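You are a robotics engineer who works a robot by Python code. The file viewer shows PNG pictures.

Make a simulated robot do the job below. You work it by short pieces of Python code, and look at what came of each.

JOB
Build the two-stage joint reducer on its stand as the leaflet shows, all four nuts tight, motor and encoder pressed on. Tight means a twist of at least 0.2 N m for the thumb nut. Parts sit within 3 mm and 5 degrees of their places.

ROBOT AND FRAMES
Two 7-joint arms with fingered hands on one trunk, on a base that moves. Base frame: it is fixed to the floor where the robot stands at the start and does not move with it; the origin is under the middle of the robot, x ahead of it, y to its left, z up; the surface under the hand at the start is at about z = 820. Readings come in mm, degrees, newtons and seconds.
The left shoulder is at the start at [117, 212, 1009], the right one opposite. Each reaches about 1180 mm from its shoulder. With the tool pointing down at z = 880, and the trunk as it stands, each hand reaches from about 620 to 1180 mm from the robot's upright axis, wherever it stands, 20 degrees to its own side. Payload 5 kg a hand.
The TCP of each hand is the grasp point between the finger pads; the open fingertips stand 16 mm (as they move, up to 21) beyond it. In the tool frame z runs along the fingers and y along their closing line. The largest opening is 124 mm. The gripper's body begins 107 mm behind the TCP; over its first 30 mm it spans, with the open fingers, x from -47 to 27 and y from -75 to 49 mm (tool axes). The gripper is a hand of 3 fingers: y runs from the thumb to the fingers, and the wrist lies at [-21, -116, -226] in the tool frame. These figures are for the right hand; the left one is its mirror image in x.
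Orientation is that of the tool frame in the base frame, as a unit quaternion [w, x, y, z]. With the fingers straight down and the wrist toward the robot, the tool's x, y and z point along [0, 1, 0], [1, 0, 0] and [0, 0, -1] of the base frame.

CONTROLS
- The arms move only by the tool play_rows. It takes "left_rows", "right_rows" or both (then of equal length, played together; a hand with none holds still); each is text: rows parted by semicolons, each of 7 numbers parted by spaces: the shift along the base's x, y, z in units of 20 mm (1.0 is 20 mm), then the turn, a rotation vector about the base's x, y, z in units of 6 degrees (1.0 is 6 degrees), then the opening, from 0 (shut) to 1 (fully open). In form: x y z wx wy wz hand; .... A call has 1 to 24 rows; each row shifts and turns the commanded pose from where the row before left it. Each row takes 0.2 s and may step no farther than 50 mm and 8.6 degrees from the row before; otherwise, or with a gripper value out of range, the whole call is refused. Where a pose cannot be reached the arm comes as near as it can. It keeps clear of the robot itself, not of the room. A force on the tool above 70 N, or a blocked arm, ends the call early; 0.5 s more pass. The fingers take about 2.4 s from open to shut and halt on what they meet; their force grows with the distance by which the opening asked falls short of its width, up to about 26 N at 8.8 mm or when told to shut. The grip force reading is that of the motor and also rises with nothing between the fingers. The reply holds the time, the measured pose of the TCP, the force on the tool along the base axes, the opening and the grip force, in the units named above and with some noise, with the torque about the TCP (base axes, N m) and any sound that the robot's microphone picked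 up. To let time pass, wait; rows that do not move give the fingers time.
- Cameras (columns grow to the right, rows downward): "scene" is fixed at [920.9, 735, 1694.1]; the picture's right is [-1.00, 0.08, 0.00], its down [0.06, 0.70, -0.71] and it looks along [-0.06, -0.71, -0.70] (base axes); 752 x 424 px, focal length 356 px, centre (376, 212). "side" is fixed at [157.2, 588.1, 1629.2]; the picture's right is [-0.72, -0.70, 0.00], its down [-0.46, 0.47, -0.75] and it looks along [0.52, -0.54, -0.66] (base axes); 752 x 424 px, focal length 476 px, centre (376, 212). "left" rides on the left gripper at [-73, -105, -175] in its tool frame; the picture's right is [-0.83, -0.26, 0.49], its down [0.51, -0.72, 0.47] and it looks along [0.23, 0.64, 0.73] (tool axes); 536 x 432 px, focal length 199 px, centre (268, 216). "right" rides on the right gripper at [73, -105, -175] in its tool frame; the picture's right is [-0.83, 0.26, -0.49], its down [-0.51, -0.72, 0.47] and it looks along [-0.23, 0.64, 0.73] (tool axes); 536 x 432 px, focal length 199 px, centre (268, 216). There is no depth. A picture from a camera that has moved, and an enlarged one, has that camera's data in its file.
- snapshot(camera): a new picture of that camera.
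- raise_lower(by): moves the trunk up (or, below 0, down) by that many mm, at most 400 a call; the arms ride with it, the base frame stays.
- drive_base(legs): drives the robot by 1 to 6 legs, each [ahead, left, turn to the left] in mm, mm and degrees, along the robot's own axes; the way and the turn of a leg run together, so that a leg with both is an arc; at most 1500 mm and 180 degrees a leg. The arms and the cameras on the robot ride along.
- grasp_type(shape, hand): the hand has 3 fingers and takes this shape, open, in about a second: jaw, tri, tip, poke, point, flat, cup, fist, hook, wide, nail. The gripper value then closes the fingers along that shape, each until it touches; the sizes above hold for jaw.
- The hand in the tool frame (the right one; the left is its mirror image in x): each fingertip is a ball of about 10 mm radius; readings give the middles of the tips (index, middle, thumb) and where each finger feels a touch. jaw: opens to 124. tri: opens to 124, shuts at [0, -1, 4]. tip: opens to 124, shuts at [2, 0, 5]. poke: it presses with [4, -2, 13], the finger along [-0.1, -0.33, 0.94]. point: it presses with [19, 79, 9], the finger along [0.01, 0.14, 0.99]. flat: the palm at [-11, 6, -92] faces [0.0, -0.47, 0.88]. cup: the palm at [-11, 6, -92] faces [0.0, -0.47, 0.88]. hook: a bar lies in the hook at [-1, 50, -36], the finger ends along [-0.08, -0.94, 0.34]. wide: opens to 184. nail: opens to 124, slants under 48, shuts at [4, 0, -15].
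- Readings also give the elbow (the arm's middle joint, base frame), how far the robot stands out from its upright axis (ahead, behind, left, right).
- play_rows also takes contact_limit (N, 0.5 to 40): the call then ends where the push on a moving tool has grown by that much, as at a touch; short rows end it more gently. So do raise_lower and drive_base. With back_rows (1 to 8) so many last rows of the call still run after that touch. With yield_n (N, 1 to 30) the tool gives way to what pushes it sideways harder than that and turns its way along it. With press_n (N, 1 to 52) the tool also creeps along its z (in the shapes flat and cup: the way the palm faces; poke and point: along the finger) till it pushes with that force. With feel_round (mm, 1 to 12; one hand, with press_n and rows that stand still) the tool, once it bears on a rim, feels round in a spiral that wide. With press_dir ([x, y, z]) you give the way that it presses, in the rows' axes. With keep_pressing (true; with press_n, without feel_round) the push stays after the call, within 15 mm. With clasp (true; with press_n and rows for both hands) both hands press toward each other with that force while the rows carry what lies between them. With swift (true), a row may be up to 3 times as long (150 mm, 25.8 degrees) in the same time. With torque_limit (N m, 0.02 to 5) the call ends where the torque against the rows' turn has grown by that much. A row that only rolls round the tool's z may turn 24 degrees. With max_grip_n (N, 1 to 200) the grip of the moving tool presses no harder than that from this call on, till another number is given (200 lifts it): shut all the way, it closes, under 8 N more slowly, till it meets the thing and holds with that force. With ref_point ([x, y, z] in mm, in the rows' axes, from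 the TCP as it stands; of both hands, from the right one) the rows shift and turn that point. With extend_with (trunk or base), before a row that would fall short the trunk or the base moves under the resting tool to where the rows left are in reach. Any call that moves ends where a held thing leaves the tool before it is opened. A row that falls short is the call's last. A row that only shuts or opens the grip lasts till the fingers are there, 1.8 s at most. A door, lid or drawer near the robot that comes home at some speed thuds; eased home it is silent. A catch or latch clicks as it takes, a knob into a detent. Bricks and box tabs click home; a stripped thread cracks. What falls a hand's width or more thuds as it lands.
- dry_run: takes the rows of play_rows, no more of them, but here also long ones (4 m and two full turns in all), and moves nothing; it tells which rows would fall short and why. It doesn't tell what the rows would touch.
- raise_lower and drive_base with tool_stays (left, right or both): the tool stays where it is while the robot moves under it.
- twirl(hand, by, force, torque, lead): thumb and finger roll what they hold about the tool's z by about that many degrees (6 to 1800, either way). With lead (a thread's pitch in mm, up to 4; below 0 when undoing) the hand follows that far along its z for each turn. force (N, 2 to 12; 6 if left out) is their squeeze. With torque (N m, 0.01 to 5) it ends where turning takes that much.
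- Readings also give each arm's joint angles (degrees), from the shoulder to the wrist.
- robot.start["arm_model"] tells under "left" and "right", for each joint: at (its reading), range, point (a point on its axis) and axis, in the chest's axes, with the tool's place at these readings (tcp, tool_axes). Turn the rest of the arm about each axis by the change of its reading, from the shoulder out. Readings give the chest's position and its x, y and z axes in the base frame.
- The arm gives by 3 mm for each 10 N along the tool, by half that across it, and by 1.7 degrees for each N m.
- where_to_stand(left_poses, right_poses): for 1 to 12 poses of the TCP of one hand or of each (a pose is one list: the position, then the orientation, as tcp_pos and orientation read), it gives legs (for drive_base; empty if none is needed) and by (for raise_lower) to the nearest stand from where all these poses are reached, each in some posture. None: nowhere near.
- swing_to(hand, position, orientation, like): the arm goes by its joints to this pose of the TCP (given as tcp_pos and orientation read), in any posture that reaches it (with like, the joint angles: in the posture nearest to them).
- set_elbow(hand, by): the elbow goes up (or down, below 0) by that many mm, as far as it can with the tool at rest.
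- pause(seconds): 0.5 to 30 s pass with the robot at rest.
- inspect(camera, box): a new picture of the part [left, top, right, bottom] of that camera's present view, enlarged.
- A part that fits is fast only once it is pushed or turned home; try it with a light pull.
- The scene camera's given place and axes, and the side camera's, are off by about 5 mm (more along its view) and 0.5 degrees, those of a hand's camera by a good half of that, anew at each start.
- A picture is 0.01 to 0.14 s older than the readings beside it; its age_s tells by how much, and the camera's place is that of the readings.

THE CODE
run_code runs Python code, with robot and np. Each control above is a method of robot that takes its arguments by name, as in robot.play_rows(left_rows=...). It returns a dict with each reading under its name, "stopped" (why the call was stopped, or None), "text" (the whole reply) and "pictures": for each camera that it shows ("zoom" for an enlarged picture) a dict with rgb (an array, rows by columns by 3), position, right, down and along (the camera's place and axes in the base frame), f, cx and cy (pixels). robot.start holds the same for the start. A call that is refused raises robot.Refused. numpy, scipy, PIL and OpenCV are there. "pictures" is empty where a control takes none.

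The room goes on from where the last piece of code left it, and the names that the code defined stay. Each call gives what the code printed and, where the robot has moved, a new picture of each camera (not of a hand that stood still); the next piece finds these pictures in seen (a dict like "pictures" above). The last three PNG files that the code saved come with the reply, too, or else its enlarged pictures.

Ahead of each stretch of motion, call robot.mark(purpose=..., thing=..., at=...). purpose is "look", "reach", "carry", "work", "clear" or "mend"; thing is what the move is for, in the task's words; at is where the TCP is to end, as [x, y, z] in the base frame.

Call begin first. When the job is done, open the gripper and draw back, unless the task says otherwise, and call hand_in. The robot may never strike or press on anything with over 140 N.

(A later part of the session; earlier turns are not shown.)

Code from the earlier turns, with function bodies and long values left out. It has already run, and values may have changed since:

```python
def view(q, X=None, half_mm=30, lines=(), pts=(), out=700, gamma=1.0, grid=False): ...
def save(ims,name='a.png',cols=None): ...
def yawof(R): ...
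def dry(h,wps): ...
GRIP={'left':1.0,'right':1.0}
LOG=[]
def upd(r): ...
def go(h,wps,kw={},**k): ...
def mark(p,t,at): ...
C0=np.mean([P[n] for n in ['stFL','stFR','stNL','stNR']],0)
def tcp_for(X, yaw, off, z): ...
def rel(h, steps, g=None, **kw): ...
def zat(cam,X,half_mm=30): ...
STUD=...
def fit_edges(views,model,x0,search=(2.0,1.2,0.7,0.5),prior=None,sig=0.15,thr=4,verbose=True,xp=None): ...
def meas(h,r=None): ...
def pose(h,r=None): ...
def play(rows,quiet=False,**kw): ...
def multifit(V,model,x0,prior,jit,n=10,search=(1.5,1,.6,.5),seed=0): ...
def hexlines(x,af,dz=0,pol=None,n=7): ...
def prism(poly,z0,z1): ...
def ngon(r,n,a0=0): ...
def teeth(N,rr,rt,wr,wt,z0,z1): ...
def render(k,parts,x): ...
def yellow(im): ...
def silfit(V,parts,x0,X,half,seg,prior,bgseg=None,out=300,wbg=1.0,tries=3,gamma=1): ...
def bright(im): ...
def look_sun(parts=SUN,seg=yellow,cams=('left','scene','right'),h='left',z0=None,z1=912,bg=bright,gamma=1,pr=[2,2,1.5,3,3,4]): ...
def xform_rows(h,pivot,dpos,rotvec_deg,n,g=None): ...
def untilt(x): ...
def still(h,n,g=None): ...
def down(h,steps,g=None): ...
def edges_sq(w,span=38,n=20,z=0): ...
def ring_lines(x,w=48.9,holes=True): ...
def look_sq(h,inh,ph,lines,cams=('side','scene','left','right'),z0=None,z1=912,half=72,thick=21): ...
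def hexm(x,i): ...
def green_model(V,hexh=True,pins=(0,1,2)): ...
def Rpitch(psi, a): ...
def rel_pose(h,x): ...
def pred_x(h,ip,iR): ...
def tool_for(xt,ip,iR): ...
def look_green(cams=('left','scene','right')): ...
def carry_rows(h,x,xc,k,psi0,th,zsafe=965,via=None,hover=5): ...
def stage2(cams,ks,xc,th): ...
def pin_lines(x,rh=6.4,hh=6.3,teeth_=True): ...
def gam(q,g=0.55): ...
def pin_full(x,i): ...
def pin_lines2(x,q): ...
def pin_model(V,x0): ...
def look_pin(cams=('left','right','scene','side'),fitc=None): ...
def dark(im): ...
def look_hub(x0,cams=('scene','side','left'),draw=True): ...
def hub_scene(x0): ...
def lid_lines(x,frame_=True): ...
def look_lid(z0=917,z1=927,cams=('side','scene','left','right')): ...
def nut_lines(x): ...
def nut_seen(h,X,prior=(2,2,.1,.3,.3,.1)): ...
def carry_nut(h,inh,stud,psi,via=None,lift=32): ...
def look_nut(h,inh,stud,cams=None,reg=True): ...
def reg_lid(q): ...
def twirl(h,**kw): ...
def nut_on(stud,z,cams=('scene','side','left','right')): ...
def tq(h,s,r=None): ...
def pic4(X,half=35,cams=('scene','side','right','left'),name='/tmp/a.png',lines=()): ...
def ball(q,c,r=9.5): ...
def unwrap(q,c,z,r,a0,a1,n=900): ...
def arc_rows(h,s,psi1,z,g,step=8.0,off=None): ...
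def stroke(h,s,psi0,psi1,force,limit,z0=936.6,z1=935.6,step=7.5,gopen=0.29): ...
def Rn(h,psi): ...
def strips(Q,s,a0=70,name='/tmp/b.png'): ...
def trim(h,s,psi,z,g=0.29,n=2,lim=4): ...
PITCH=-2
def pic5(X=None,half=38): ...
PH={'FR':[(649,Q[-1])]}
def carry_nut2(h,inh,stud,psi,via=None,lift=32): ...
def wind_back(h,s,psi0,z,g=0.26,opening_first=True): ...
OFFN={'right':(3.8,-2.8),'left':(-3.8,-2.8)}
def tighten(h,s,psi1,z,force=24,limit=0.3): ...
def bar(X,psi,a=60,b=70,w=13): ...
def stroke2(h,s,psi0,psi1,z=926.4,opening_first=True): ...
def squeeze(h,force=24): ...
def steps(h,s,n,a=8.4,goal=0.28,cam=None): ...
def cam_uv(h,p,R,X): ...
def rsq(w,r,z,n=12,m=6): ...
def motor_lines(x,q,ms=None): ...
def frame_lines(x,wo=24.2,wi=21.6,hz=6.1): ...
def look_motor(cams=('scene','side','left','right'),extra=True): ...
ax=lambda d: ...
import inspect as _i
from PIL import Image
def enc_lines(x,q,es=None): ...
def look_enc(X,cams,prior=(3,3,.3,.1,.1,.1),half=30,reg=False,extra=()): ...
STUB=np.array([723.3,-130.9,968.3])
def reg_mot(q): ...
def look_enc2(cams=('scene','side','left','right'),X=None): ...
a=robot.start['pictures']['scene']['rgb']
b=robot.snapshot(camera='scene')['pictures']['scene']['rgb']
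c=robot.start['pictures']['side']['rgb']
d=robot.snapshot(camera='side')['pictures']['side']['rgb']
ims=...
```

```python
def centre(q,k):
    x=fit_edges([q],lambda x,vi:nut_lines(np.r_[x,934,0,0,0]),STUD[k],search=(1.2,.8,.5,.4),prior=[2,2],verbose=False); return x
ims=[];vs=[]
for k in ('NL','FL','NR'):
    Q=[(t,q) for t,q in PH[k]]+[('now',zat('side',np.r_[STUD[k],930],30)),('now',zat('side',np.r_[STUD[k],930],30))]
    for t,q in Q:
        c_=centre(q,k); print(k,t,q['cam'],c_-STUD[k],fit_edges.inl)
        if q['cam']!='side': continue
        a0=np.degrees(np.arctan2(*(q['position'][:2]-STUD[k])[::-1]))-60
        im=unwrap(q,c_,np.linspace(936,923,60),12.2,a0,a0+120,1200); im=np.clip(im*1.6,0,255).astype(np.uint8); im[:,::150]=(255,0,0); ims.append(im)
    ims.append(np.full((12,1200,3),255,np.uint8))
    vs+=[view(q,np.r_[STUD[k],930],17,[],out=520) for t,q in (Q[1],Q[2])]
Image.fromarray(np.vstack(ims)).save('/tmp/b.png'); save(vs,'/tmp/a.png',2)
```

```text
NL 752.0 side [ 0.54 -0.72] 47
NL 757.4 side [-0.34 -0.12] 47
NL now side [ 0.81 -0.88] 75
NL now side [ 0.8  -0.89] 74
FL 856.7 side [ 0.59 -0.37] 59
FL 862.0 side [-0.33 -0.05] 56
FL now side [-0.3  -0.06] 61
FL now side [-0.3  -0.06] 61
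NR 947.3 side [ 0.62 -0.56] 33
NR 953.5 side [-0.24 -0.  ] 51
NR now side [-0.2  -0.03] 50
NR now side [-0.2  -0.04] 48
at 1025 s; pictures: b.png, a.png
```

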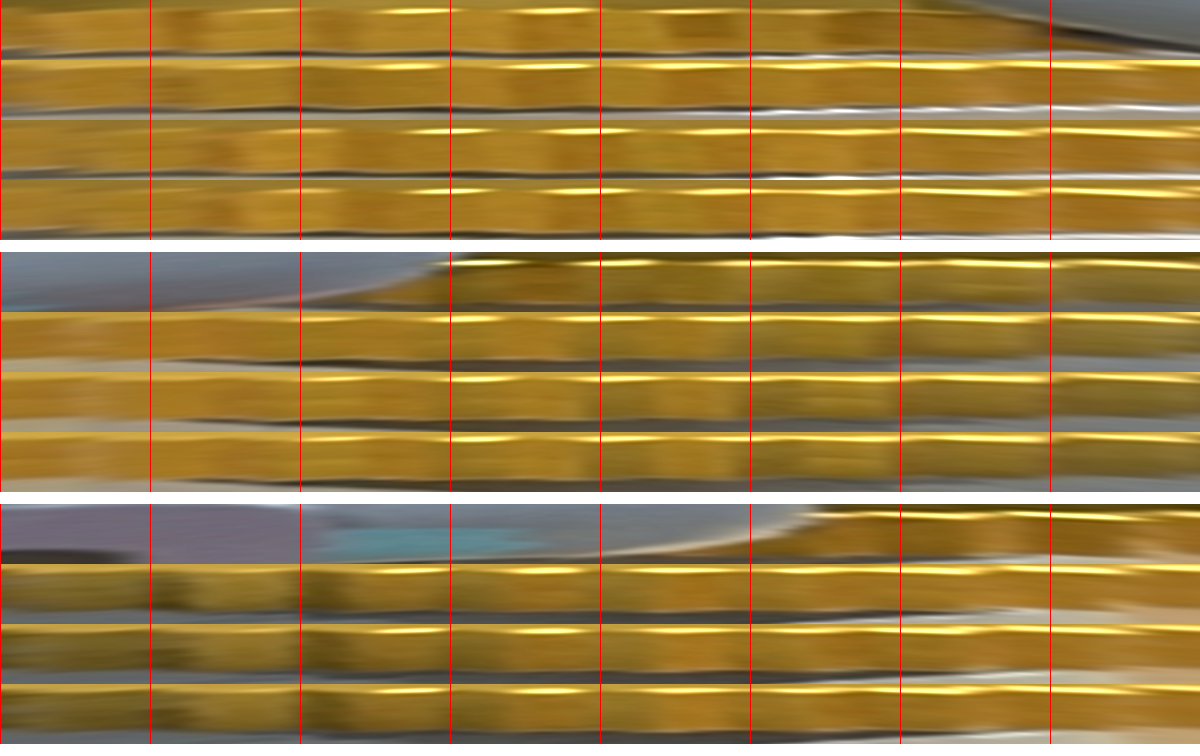

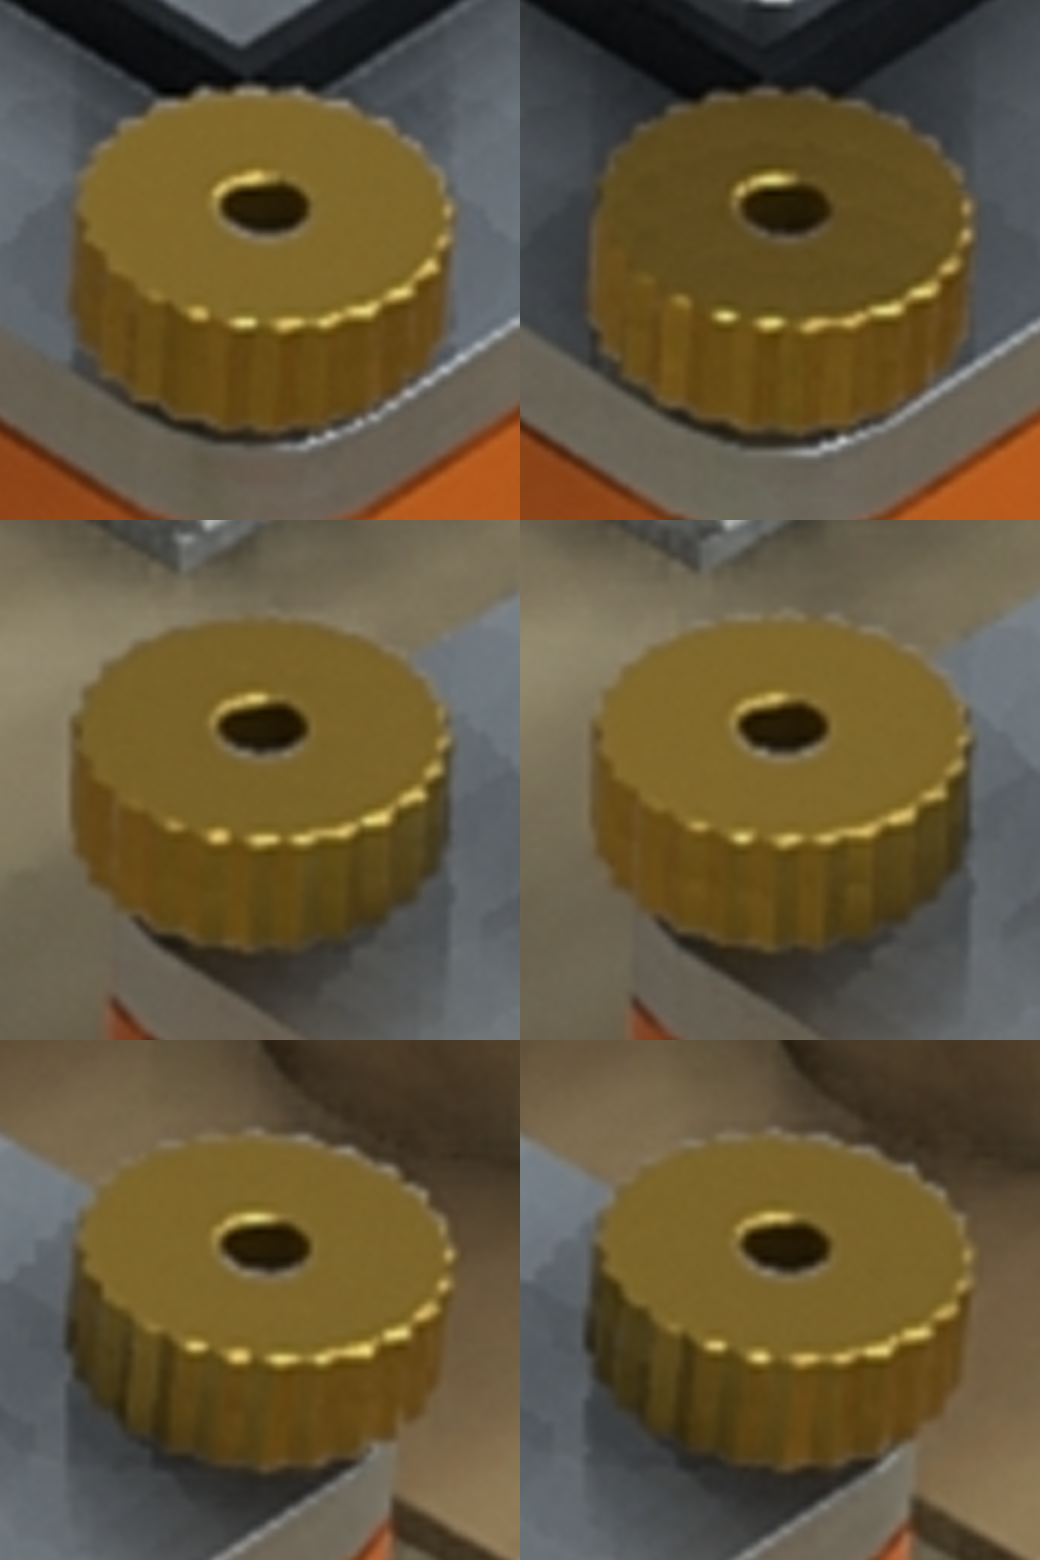

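```python
for r_ in LOG:
    t=r_['time_s']
    for hh,(a,b) in (('right',(636,757)),('left',(754,866)),('left',(925,955)),('right',(866,955))):
        if a<=t<=b:
            p,R=meas(hh,r_)
            if min(np.linalg.norm(p[:2]-STUD[k]) for k in STUD)<15 and p[2]<945:
                k=min(STUD,key=lambda k:np.linalg.norm(p[:2]-STUD[k]))
                extra={kk:v for kk,v in r_.items() if any(s in kk for s in('heard','roll','twirl','mean torque'))}
                print('%.1f %s %s %s z%.1f yaw %.1f Tz %.2f F %s w %.1f gf %.1f | %s %s'%(t,hh,k,r_[hh+'_shape'],p[2],yawof(R),r_[hh+'_ft_torque'][2],r_[hh+'_ft_force'],r_[hh+'_grip_width'],r_[hh+'_finger_force'],(r_['stopped'] or '')[:110],extra or ''))
print([ (k,[t for t,_ in v]) for k,v in PH.items()])
```

```text
642.1 right FR nail z924.7 yaw 66.0 Tz 0.02 F [0.3, -0.2, -0.2] w 33.2 gf 0.0 |  
644.7 right FR nail z926.9 yaw 66.0 Tz -0.08 F [2.0, 2.3, 1.8] w 16.1 gf 14.9 |  
645.6 right FR nail z927.0 yaw 54.0 Tz 0.10 F [-0.2, 3.4, 1.3] w 15.0 gf 16.1 |  
646.2 right FR nail z926.4 yaw 47.2 Tz 0.17 F [0.4, 3.6, 1.7] w 14.6 gf 15.9 |  
646.8 right FR nail z925.9 yaw 39.9 Tz 0.19 F [3.7, 3.7, 2.6] w 14.5 gf 15.7 |  
647.5 right FR nail z926.1 yaw 33.1 Tz 0.21 F [1.1, 2.2, 2.8] w 14.6 gf 15.8 |  
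648.4 right FR nail z926.0 yaw 33.0 Tz 0.11 F [2.5, -0.8, 2.4] w 14.6 gf 23.6 |  
649.1 right FR nail z926.2 yaw 26.1 Tz 0.31 F [3.8, 2.2, 2.6] w 14.6 gf 24.0 |  
651.5 right FR nail z926.3 yaw 26.5 Tz 0.02 F [0.2, 1.7, 0.9] w 33.3 gf 0.1 |  
659.1 right NL nail z940.3 yaw 42.8 Tz 0.01 F [0.6, 0.4, -0.3] w 13.8 gf 10.1 |  
659.6 right NL nail z936.6 yaw 42.8 Tz 0.02 F [-0.4, -0.6, -0.3] w 13.8 gf 10.3 |  
661.5 right NL nail z931.5 yaw 42.8 Tz 0.00 F [1.0, 1.1, -0.8] w 13.8 gf 9.7 | stopped in row 7 (right hand): the force on the tool changed by as much as was asked; the commanded pose now l 
683.9 right NL nail z931.2 yaw 42.8 Tz -0.01 F [0.1, -0.3, 0.1] w 21.7 gf 0.1 |  {'fingers rolled': 358.0}
684.4 right NL nail z928.1 yaw 42.8 Tz 0.00 F [-0.6, -0.9, 0.2] w 23.7 gf 0.0 |  
713.0 right NL nail z924.5 yaw 42.8 Tz -0.03 F [-0.7, -0.4, 0.6] w 24.3 gf 0.0 |  {'fingers rolled': 430.0}
714.7 right NL nail z927.0 yaw 86.4 Tz -0.01 F [-0.8, 0.4, -0.2] w 30.7 gf 0.0 |  
716.5 right NL nail z929.4 yaw 86.2 Tz 0.00 F [1.0, 0.5, 1.6] w 14.1 gf 11.7 |  
719.4 right NL nail z927.6 yaw 1.9 Tz -0.02 F [6.0, 0.0, 5.7] w 12.9 gf 23.7 |  
721.2 right NL nail z927.6 yaw 1.9 Tz 0.00 F [0.3, -0.6, 0.3] w 33.0 gf 0.0 |  
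724.0 right NL nail z923.5 yaw 86.2 Tz -0.02 F [-0.8, 0.8, 0.9] w 33.5 gf 0.0 |  
726.0 right NL nail z924.0 yaw 86.1 Tz -0.05 F [-0.8, -0.8, 4.7] w 14.2 gf 23.8 |  
729.0 right NL nail z924.7 yaw 1.8 Tz 0.00 F [5.7, 6.1, 0.9] w 13.5 gf 24.1 |  
732.5 right NL nail z924.8 yaw 1.8 Tz 0.04 F [0.0, -0.6, 0.1] w 33.4 gf 0.1 |  
735.0 right NL nail z925.2 yaw 80.0 Tz -0.04 F [-0.6, -0.1, 0.9] w 31.5 gf 0.1 |  
736.7 right NL nail z925.0 yaw 80.2 Tz 0.03 F [1.4, 0.9, 2.2] w 16.0 gf 4.6 |  
739.4 right NL nail z926.2 yaw 8.0 Tz 0.03 F [6.0, 3.6, 2.3] w 15.8 gf 15.6 |  
740.6 right NL nail z926.3 yaw 8.0 Tz 0.05 F [5.8, 3.8, 1.5] w 14.7 gf 24.1 |  
741.2 right NL nail z925.6 yaw 0.2 Tz 0.04 F [5.9, 2.0, 2.5] w 14.6 gf 23.7 |  
743.5 right NL nail z925.8 yaw 0.2 Tz 0.04 F [0.4, -0.9, 0.2] w 33.4 gf 0.0 |  
746.0 right NL nail z925.5 yaw 83.8 Tz 0.06 F [0.4, 0.5, -0.7] w 33.1 gf 0.1 |  
748.1 right NL nail z928.2 yaw 83.5 Tz -0.10 F [0.8, 0.5, 2.6] w 13.8 gf 24.2 |  
752.0 right NL nail z927.6 yaw 7.4 Tz 0.33 F [-0.1, 0.6, 1.6] w 12.9 gf 23.9 | stopped in row 11 (right hand): the torque grew by the amount asked; the commanded pose is now the measured on 
753.5 right NL nail z927.5 yaw 6.9 Tz 0.01 F [0.0, -0.8, -0.6] w 33.2 gf 0.1 |  
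754.4 right NL nail z927.5 yaw 6.9 Tz 0.02 F [-0.4, 0.3, 0.3] w 33.2 gf 0.1 |  
764.2 left FL nail z938.9 yaw -47.0 Tz -0.03 F [0.2, 0.3, -1.0] w 14.7 gf 9.8 |  
764.9 left FL nail z937.0 yaw -47.0 Tz -0.01 F [1.0, 0.0, -0.5] w 14.7 gf 10.1 |  
767.2 left FL nail z934.2 yaw -47.0 Tz 0.00 F [0.8, -0.5, 1.0] w 15.0 gf 10.0 | stopped in row 9 (left hand): the force on the tool changed by as much as was asked; the commanded pose now li 
769.4 left FL nail z930.9 yaw -47.1 Tz 0.02 F [-0.4, 0.7, 0.6] w 15.3 gf 7.0 | stopped in row 8 (left hand): the force on the tool changed by as much as was asked; the commanded pose now li 
803.5 left FL nail z928.1 yaw -47.0 Tz -0.01 F [0.1, -0.6, -0.4] w 24.3 gf 0.1 |  {'fingers rolled': 499.0}
839.8 left FL nail z928.2 yaw -47.0 Tz 0.02 F [1.1, -0.4, 0.5] w 23.3 gf 0.1 |  {'fingers rolled': 418.0}
841.4 left FL nail z926.2 yaw -8.0 Tz 0.01 F [-0.8, 0.9, 0.8] w 31.9 gf 0.0 |  
843.5 left FL nail z927.7 yaw -7.7 Tz 0.17 F [1.5, 4.6, 2.0] w 13.0 gf 23.9 |  
846.5 left FL nail z928.0 yaw -85.6 Tz 0.21 F [0.7, -0.8, 7.4] w 12.2 gf 24.0 |  
848.4 left FL nail z928.0 yaw -85.6 Tz 0.00 F [-0.3, 0.9, -0.4] w 32.1 gf 0.1 |  
850.3 left FL nail z922.7 yaw -30.5 Tz 0.03 F [-0.5, 0.0, 0.1] w 32.9 gf 0.1 |  
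850.8 left FL nail z923.0 yaw -30.7 Tz 0.01 F [-0.1, -0.9, -0.3] w 32.9 gf 0.0 |  
852.9 left FL nail z923.4 yaw -30.8 Tz 0.06 F [1.3, 0.6, 3.8] w 14.7 gf 24.4 |  
853.7 left FL nail z923.1 yaw -38.4 Tz 0.15 F [3.8, 1.7, 3.1] w 14.4 gf 24.0 |  
854.4 left FL nail z925.1 yaw -46.8 Tz 0.26 F [4.0, 3.7, 2.6] w 14.3 gf 24.1 |  
855.0 left FL nail z926.4 yaw -55.2 Tz 0.10 F [4.8, 2.3, 3.4] w 14.1 gf 24.3 |  
855.6 left FL nail z926.8 yaw -64.2 Tz 0.04 F [-4.7, -1.4, 4.2] w 13.6 gf 24.1 |  
856.7 left FL nail z926.2 yaw -87.6 Tz 0.20 F [4.2, -1.6, 5.8] w 14.3 gf 23.8 |  
858.5 left FL nail z926.2 yaw -87.6 Tz 0.01 F [0.2, -0.5, -0.3] w 35.3 gf 0.0 |  
938.8 left NR nail z927.0 yaw -47.2 Tz 0.01 F [0.7, -0.6, 0.3] w 25.5 gf 0.1 |  {'fingers rolled': 397.0}
940.3 left NR nail z929.5 yaw -9.0 Tz 0.00 F [0.8, -0.3, 0.3] w 31.3 gf 0.1 |  
941.0 left NR nail z928.7 yaw -8.9 Tz -0.04 F [-0.6, 0.0, -0.2] w 31.3 gf 0.0 |  
943.1 left NR nail z929.2 yaw -8.9 Tz 0.02 F [0.2, 0.6, 1.9] w 11.6 gf 25.7 |  
944.2 left NR nail z929.0 yaw -27.6 Tz 0.11 F [3.3, 3.2, 2.9] w 11.7 gf 25.6 |  
945.3 left NR nail z928.3 yaw -46.7 Tz 0.06 F [-2.0, -2.6, 3.8] w 11.6 gf 25.6 |  
946.3 left NR nail z928.8 yaw -65.5 Tz 0.17 F [-1.8, 1.1, 6.0] w 12.1 gf 25.7 |  
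947.3 left NR nail z928.2 yaw -84.2 Tz 0.37 F [-1.2, 2.7, 5.6] w 12.3 gf 26.1 |  
949.1 left NR nail z928.3 yaw -84.2 Tz 0.01 F [-0.1, -0.1, -0.3] w 33.9 gf 0.0 |  
950.0 left NR nail z928.2 yaw -84.2 Tz 0.02 F [-0.6, 0.6, 0.2] w 33.8 gf 0.2 |  
[('FR', [649, 653.5]), ('NL', [752.0, 757.4]), ('FL', [856.7, 862.0]), ('NR', [947.3, 953.5])]
at 1025 s; pictures: none, as the robot has not moved
```

```python
allq=sorted([(t,q) for k in PH for t,q in PH[k]],key=lambda e:e[0])+[(1025,zat('side',np.r_[C0[:2],930],30))]
print([(t,q['rgb'].shape,round(q['f'])) for t,q in allq])
from PIL import ImageDraw
outs=[]
for k in ('NL','FR'):
    ims=[]
    for t,q in allq:
        a0=np.degrees(np.arctan2(*(q['position'][:2]-STUD[k])[::-1]))-45
        im=unwrap(q,STUD[k]+[-.3,-.08],np.linspace(936,923,70),12.2,a0,a0+90,900); im=np.clip(im*1.6,0,255).astype(np.uint8); im[:,::150]=(255,0,0)
        I=Image.fromarray(im); ImageDraw.Draw(I).text((5,30),'%s %.0f'%(k,t),fill=(255,255,255)); ims+=[np.array(I),np.full((4,900,3),255,np.uint8)]
    outs.append(np.vstack(ims))
Image.fromarray(np.hstack([outs[0],np.full((outs[0].shape[0],10,3),255,np.uint8),outs[1]])).save('/tmp/b.png')
```

```text
[(649, (424, 752, 3), 2856), (653.5, (424, 752, 3), 2856), (752.0, (424, 752, 3), 2856), (757.4, (424, 752, 3), 2856), (856.7, (424, 752, 3), 2858), (862.0, (424, 752, 3), 2858), (947.3, (424, 752, 3), 2858), (953.5, (424, 752, 3), 2858), (1025, (424, 752, 3), 2856)]
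at 1027 s; pictures: b.png
```

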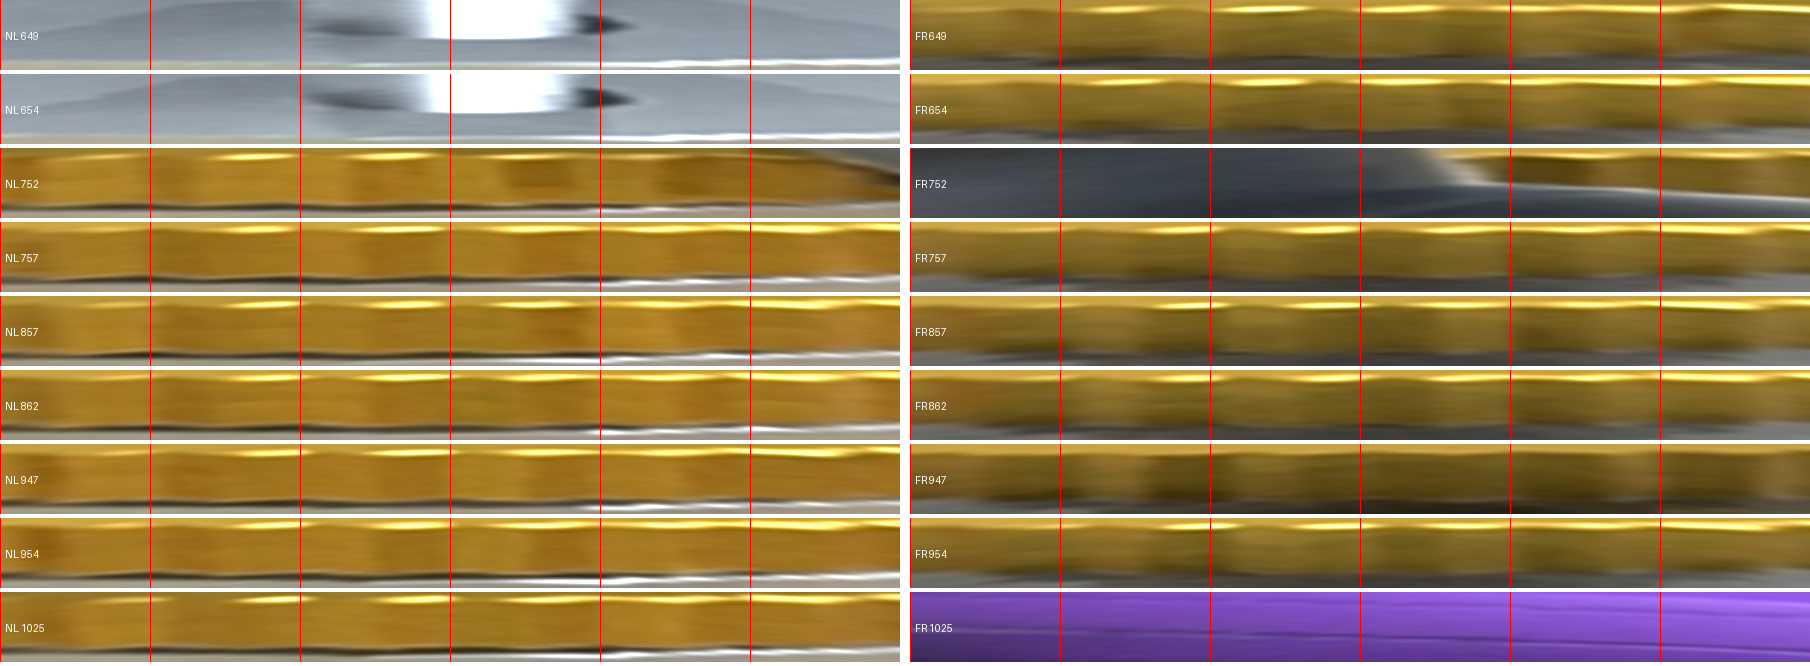

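```python
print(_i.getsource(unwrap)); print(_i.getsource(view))
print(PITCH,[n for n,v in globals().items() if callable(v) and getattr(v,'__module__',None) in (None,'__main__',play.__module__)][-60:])
h='right'; inhN=np.array([3.8,-2.5,-8.0])
XN=np.r_[STUD['FR']+[-0.1,-0.3],934.0]
pN=XN-Rn(h,68).apply(inhN); print(pN)
print(dry(h,[(pN+[0,-30,70],60),(pN,68),(pN,20)])[:200])
REF={c:zat(c,np.r_[XN[:2],930],30) for c in('scene','right','left')}
save([view(REF[c],np.r_[XN[:2],930],30,[],out=600) for c in REF],'/tmp/a.png',3)
```

```text
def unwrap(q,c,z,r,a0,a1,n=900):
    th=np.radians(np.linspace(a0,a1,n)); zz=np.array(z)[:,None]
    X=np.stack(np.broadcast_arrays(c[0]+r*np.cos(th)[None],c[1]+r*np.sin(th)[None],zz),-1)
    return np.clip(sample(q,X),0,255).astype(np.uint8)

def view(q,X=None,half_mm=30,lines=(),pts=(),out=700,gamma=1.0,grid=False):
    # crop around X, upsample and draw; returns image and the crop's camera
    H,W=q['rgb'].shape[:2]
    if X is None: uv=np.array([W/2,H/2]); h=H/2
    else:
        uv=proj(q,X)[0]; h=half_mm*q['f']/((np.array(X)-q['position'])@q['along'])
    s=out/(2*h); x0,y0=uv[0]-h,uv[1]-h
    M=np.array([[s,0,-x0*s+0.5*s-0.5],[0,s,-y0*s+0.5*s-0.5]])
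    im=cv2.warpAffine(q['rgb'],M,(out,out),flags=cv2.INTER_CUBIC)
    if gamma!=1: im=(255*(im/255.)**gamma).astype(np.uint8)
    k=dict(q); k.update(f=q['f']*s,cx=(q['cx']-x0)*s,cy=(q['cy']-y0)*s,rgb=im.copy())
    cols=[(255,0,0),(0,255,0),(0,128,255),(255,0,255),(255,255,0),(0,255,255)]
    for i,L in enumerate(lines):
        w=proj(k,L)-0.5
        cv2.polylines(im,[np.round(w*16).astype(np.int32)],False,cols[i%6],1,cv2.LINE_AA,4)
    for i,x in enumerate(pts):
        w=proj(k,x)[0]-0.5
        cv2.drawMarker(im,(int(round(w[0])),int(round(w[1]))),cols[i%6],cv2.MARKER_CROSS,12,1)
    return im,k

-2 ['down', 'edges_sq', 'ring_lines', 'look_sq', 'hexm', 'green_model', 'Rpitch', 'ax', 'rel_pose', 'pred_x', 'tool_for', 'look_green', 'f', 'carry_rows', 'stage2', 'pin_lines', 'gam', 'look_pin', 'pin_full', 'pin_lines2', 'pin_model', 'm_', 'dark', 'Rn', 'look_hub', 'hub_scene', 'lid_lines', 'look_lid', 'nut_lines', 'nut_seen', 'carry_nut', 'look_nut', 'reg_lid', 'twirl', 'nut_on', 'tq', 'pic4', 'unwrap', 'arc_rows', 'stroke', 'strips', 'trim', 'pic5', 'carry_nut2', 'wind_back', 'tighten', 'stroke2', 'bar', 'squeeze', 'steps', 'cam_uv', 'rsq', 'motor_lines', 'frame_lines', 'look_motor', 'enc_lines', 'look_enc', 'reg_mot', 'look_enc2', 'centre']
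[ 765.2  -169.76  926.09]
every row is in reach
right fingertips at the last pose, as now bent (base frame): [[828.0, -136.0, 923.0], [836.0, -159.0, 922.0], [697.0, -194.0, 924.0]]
at 1030 s; pictures: scene, side, a.png
```

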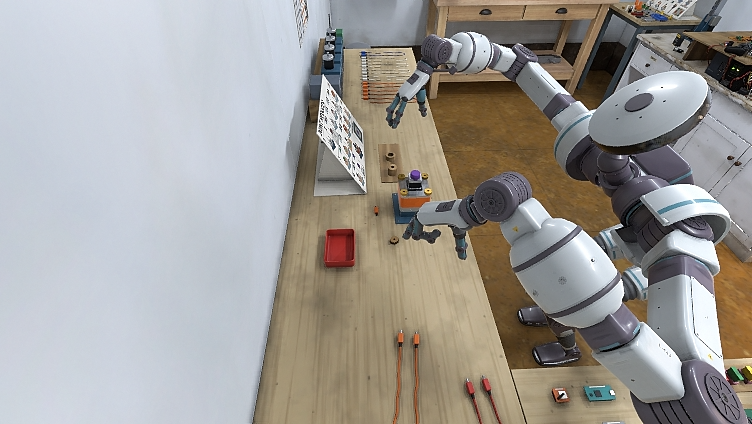

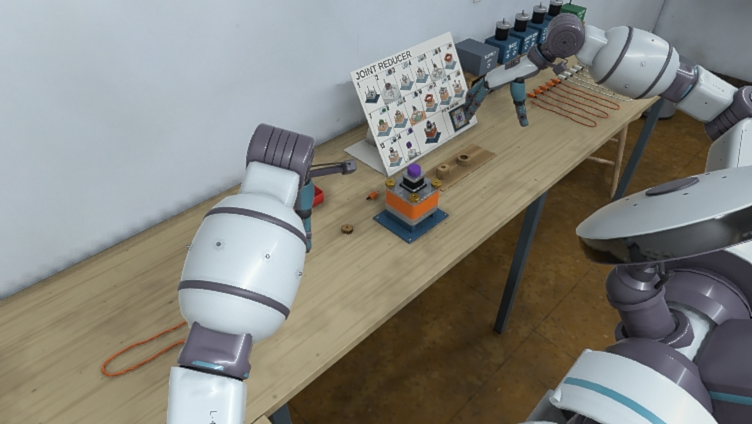

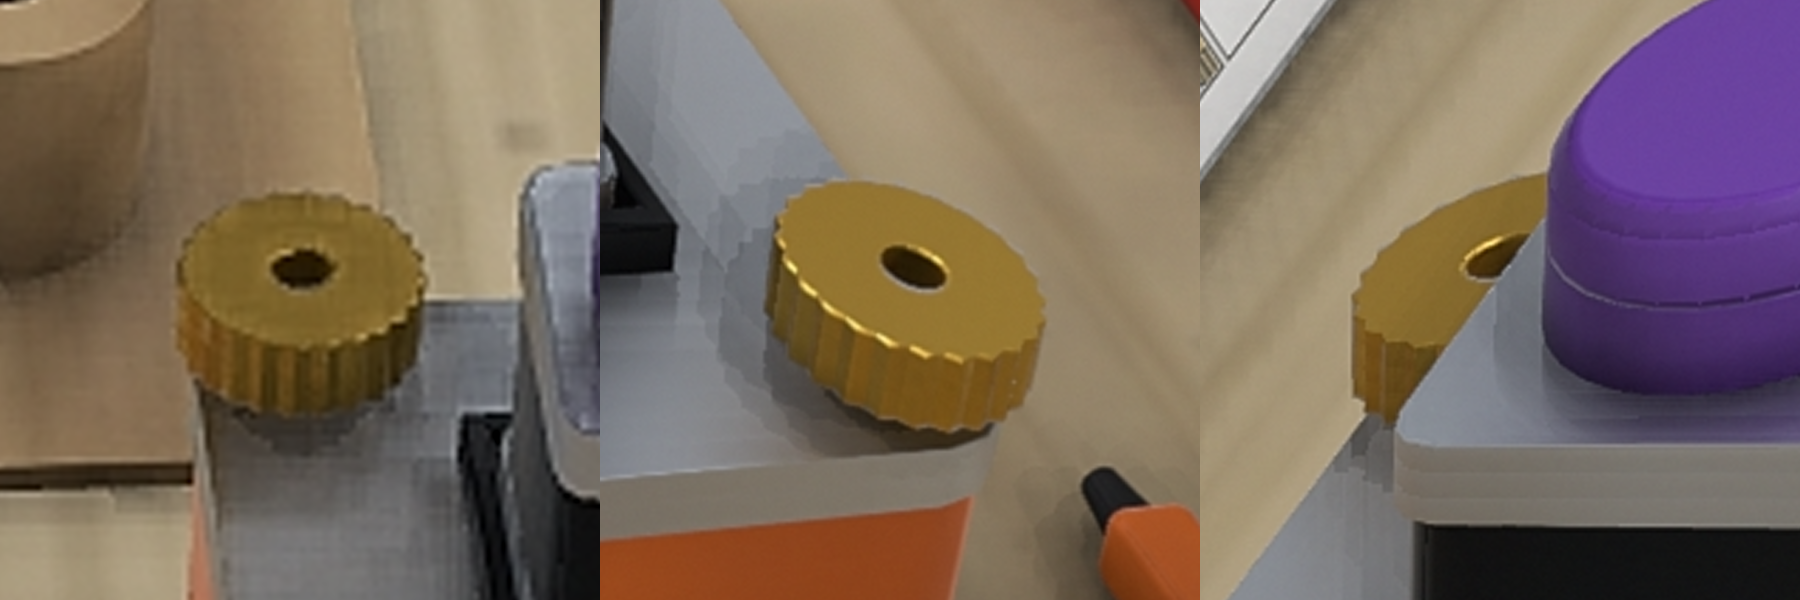

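```python
s=XN[:2].copy(); print(OFFN)
pN=tcp_for(s,61,OFFN[h],926.2); print(pN)
mark('reach','thumb nut',pN)
upd(robot.grasp_type(shape='nail',hand=h)); GRIP[h]=1.0
r=go(h,[(pN+[0,-70,66],Rn(h,55),0.3),(pN+[0,0,50],Rn(h,61),0.27),(pN+[0,0,17],Rn(h,61),0.27)],rad=30,vmax=30)
x=nut_seen(h,np.array([*s,934.0]))
Xn=np.r_[s,945]; pic5(Xn,55)
```

```text
{'right': (3.8, -2.8), 'left': (-3.8, -3.2)}
[ 765.32 -170.3   926.2 ]
t=1034.7 stopped=None
 right pos [ 764.2 -169.8  946.1] (est [ 764.93 -170.13  944.22]) yaw 61.0 tilt(0.9,1.8) F [0.9, -0.4, -0.2] T [-0.01, -0.01, -0.02] w 32.4 gf 0.1
fit [ 761.05 -170.86  934.      0.11   -0.08    0.  ] inliers 54
seen [ 3.03 -2.88 10.13] BA [ 3.37 -3.12 10.11] [[4.6, 25.3, -14.4], [-12.7, -4.8, -56.7], [3.6, -26.7, -17.0]]
at 1038 s; pictures: scene, right, side, c.png, a.png
```

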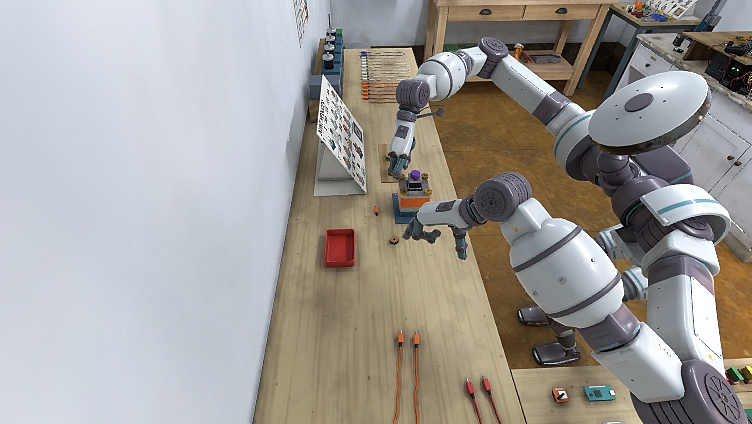

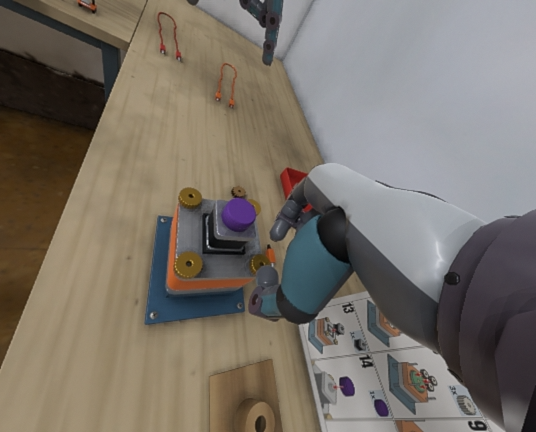

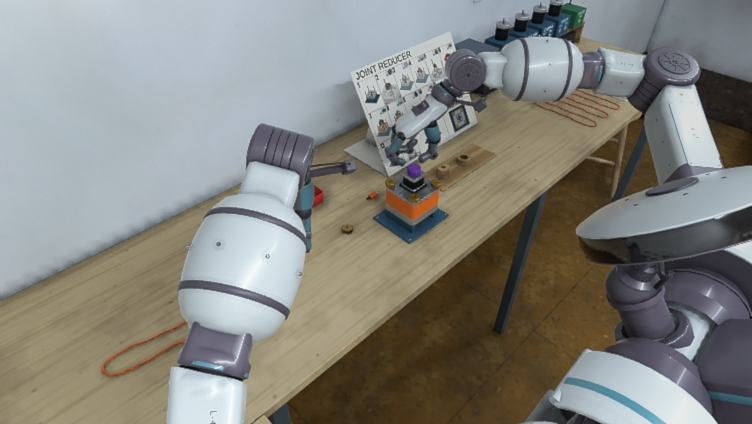

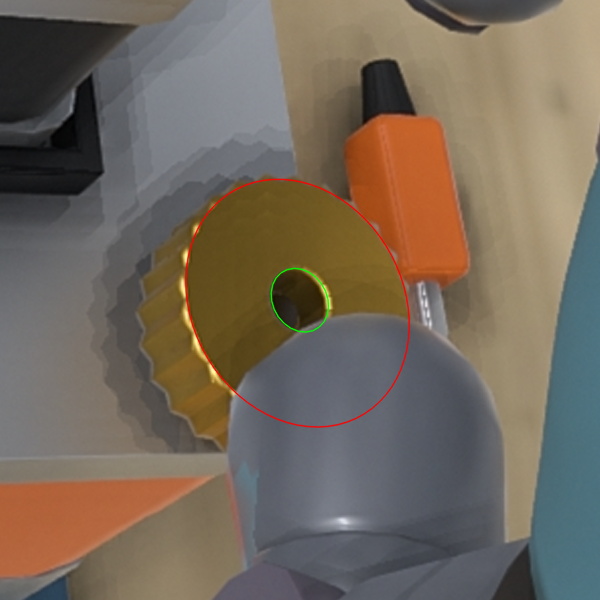

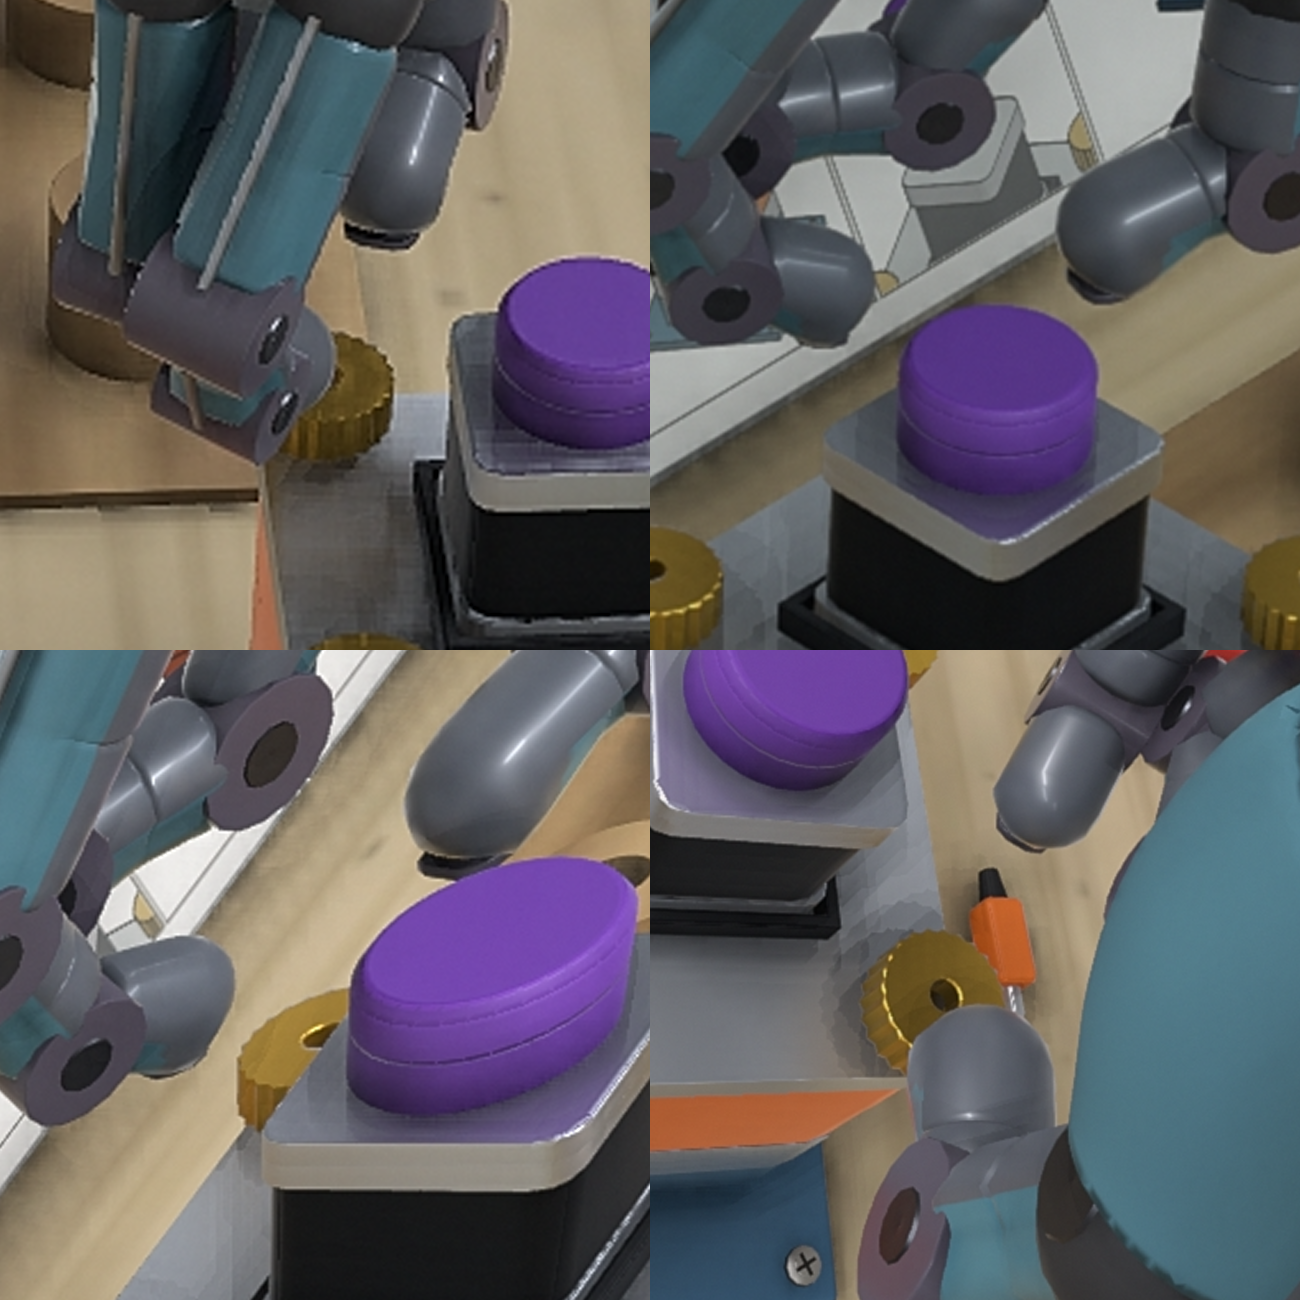

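```python
r=rel(h,[(0.5,-0.2,-4.5),(0,0,-4.5),(0,0,-4.5),(0,0,-4.2)],contact_limit=4)
x=nut_seen(h,np.array([*s,934.0])); pm,Rm=meas(h); print('vs measured',Rm.inv().apply(x[:3]-pm))
def shot():
    return {c:zat(c,np.r_[s,930],26) for c in(h,'scene','left')}
SH=[('open',shot())]
```

```text
t=1041.1 stopped=None
 right pos [ 766.9 -168.2  927.3] (est [ 765.94 -169.58  926.79]) yaw 61.0 tilt(0.9,1.8) F [-0.3, 0.2, 0.1] T [0.0, -0.02, -0.02] w 33.5 gf 0.1
fit [ 761.79 -170.37  934.01    0.05   -0.06    0.  ] inliers 66
seen [ 3.26 -2.45 -7.3 ] BA [ 4.   -3.48 -7.33] [[4.2, 26.9, -14.5], [-12.7, -4.8, -56.7], [3.6, -26.7, -17.0]]
vs measured [ 3.43 -4.14 -6.85]
at 1044 s; pictures: scene, right, side, c.png
```

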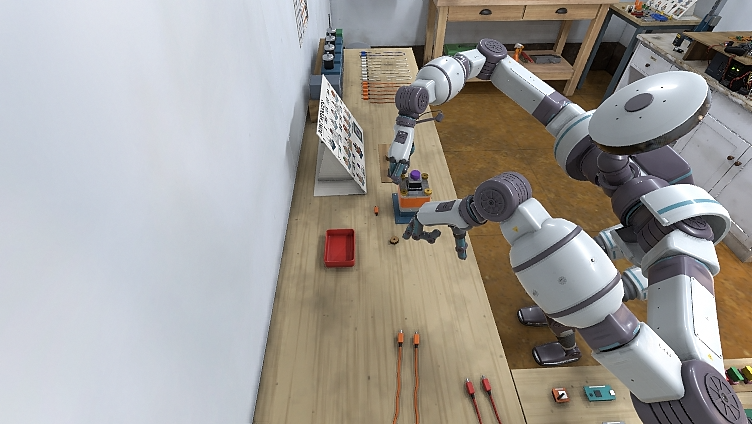

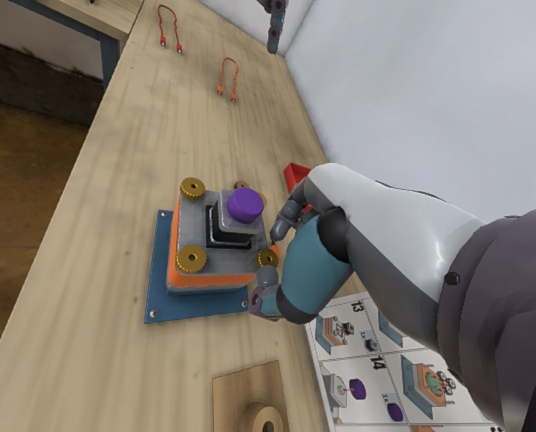

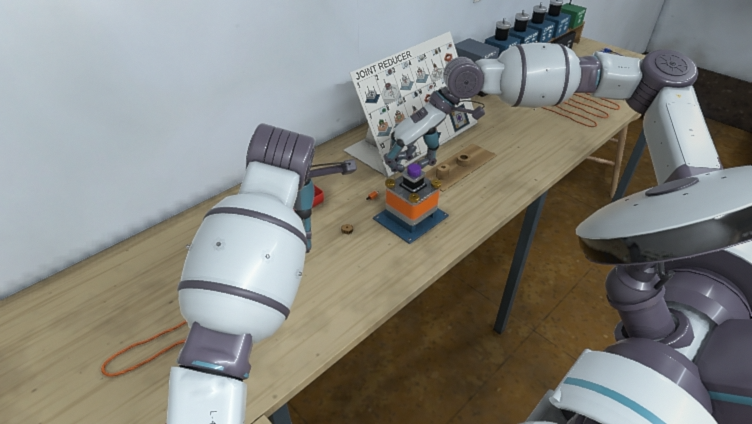

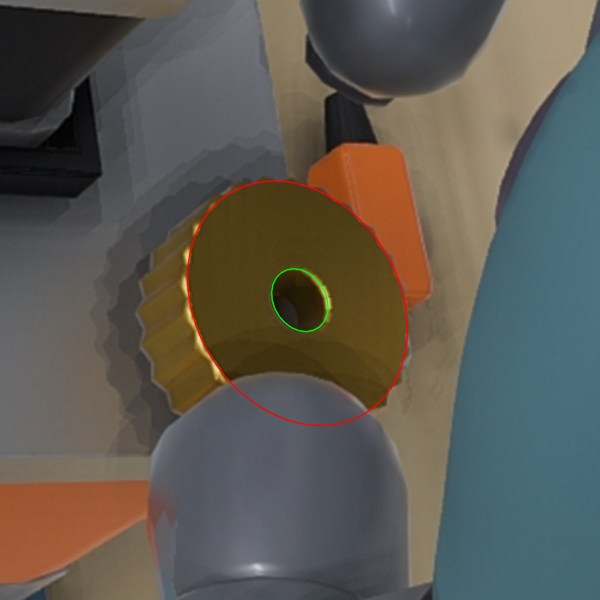

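```python
mark('work','thumb nut',tcp_for(s,30,OFFN[h],926.2))
r=rel(h,[(-0.4,-0.7,-0.8)],contact_limit=4)
r=squeeze(h,24); SH.append(('grip %.2f'%tq(h,s),shot()))
def showSH(SH,a0=None):
    ims=[]
    for nm,d in SH:
        q=d[h]; c_=fit_edges([q],lambda x,vi:nut_lines(np.r_[x,934,0,0,0]),s,search=(2,1.2,.8,.5),prior=[2,2],verbose=False)
        a=A0
        im=unwrap(q,c_,np.linspace(936,921.5,80),12.0,a,a+90,900); im=np.clip(im*1.7,0,255).astype(np.uint8); im[:,::150]=(255,0,0)
        I=Image.fromarray(im); ImageDraw.Draw(I).text((5,30),nm,fill=(255,255,255))
        ex=[view(d[c],np.r_[s,929],16,[],out=400)[0][140:300] for c in d if c!=h]
        ims+=[np.hstack([np.array(I.resize((900,160)))]+ex),np.full((4,900+400*len(ex),3),255,np.uint8)]
    Image.fromarray(np.vstack(ims)).save('/tmp/b.png')
A0=130
if not r['stopped'] and r[h+'_finger_force']>18 and np.linalg.norm(r[h+'_ft_force'])<9:
    for i in range(3):
        p,R=pose(h); r=play({h:xform_rows(h,[*s,p[2]],[0,0,0],[0,0,-7.5],1)+still(h,1)},torque_limit=0.35); t_=tq(h,s); print(r[h+'_fingertips'],'tq %.3f'%t_)
        SH.append(('yaw %.0f tq %.2f'%(yawof(meas(h)[1]),t_),shot()))
        if r['stopped'] or t_>0.29 or np.linalg.norm(r[h+'_ft_force'])>13: break
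showSH(SH)
```

```text
t=1045.1 stopped=None
 right pos [ 766.2 -169.3  924.9] (est [ 765.77 -169.94  925.61]) yaw 61.0 tilt(0.9,1.8) F [0.2, 0.9, -0.5] T [0.01, 0.0, 0.01] w 33.5 gf 0.1
t=1047.5 stopped=None
 right pos [ 765.3 -169.6  926.6] (est [ 765.61 -169.82  925.96]) yaw 60.9 tilt(0.9,1.8) F [1.1, 1.0, 2.2] T [-0.04, 0.03, -0.06] w 12.9 gf 24.3
  right_mean force: [0.11, 0.44, 0.83]
  right_touch: [[-0.4, 8.1, -5.8], None, [-1.7, -15.6, -5.5]]
[[4.7, 14.9, -13.8], [-11.8, -3.9, -68.8], [2.6, -23.3, -16.3]] tq -0.057
t=1048.9 stopped=None
 right pos [ 765.1 -169.7  927. ] (est [ 765.49 -170.21  926.32]) yaw 53.9 tilt(1.1,2.0) F [0.3, 2.8, 2.3] T [-0.04, 0.04, 0.14] w 12.7 gf 23.9
  right_touch: [[0.1, 9.3, -4.9], None, [1.4, -16.3, -6.3]]
[[7.3, 15.0, -12.6], [-13.3, -2.9, -70.5], [1.1, -22.8, -15.3]] tq 0.152
t=1050.6 stopped=None
 right pos [ 764.4 -169.5  927.3] (est [ 765.14 -170.37  926.66]) yaw 46.4 tilt(1.4,1.9) F [1.9, 5.7, 3.7] T [-0.02, 0.01, 0.27] w 12.6 gf 23.9
  right_touch: [[1.3, 9.3, -5.2], None, [2.5, -15.8, -5.4]]
[[7.3, 15.0, -12.6], [-13.3, -2.9, -70.5], [1.1, -22.8, -15.3]] tq 0.289
t=1052.0 stopped=None
 right pos [ 765.3 -169.7  925.2] (est [ 765.22 -170.52  926.15]) yaw 39.2 tilt(1.7,1.6) F [4.3, 2.4, 1.1] T [-0.04, 0.02, 0.24] w 12.7 gf 23.9
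  right_touch: [[2.3, 8.6, -4.2], None, [0.9, -15.5, -6.0]]
[[7.3, 15.0, -12.6], [-13.3, -2.9, -70.5], [-0.1, -21.7, -16.1]] tq 0.246
at 1053 s; pictures: scene, right, side, b.png
```

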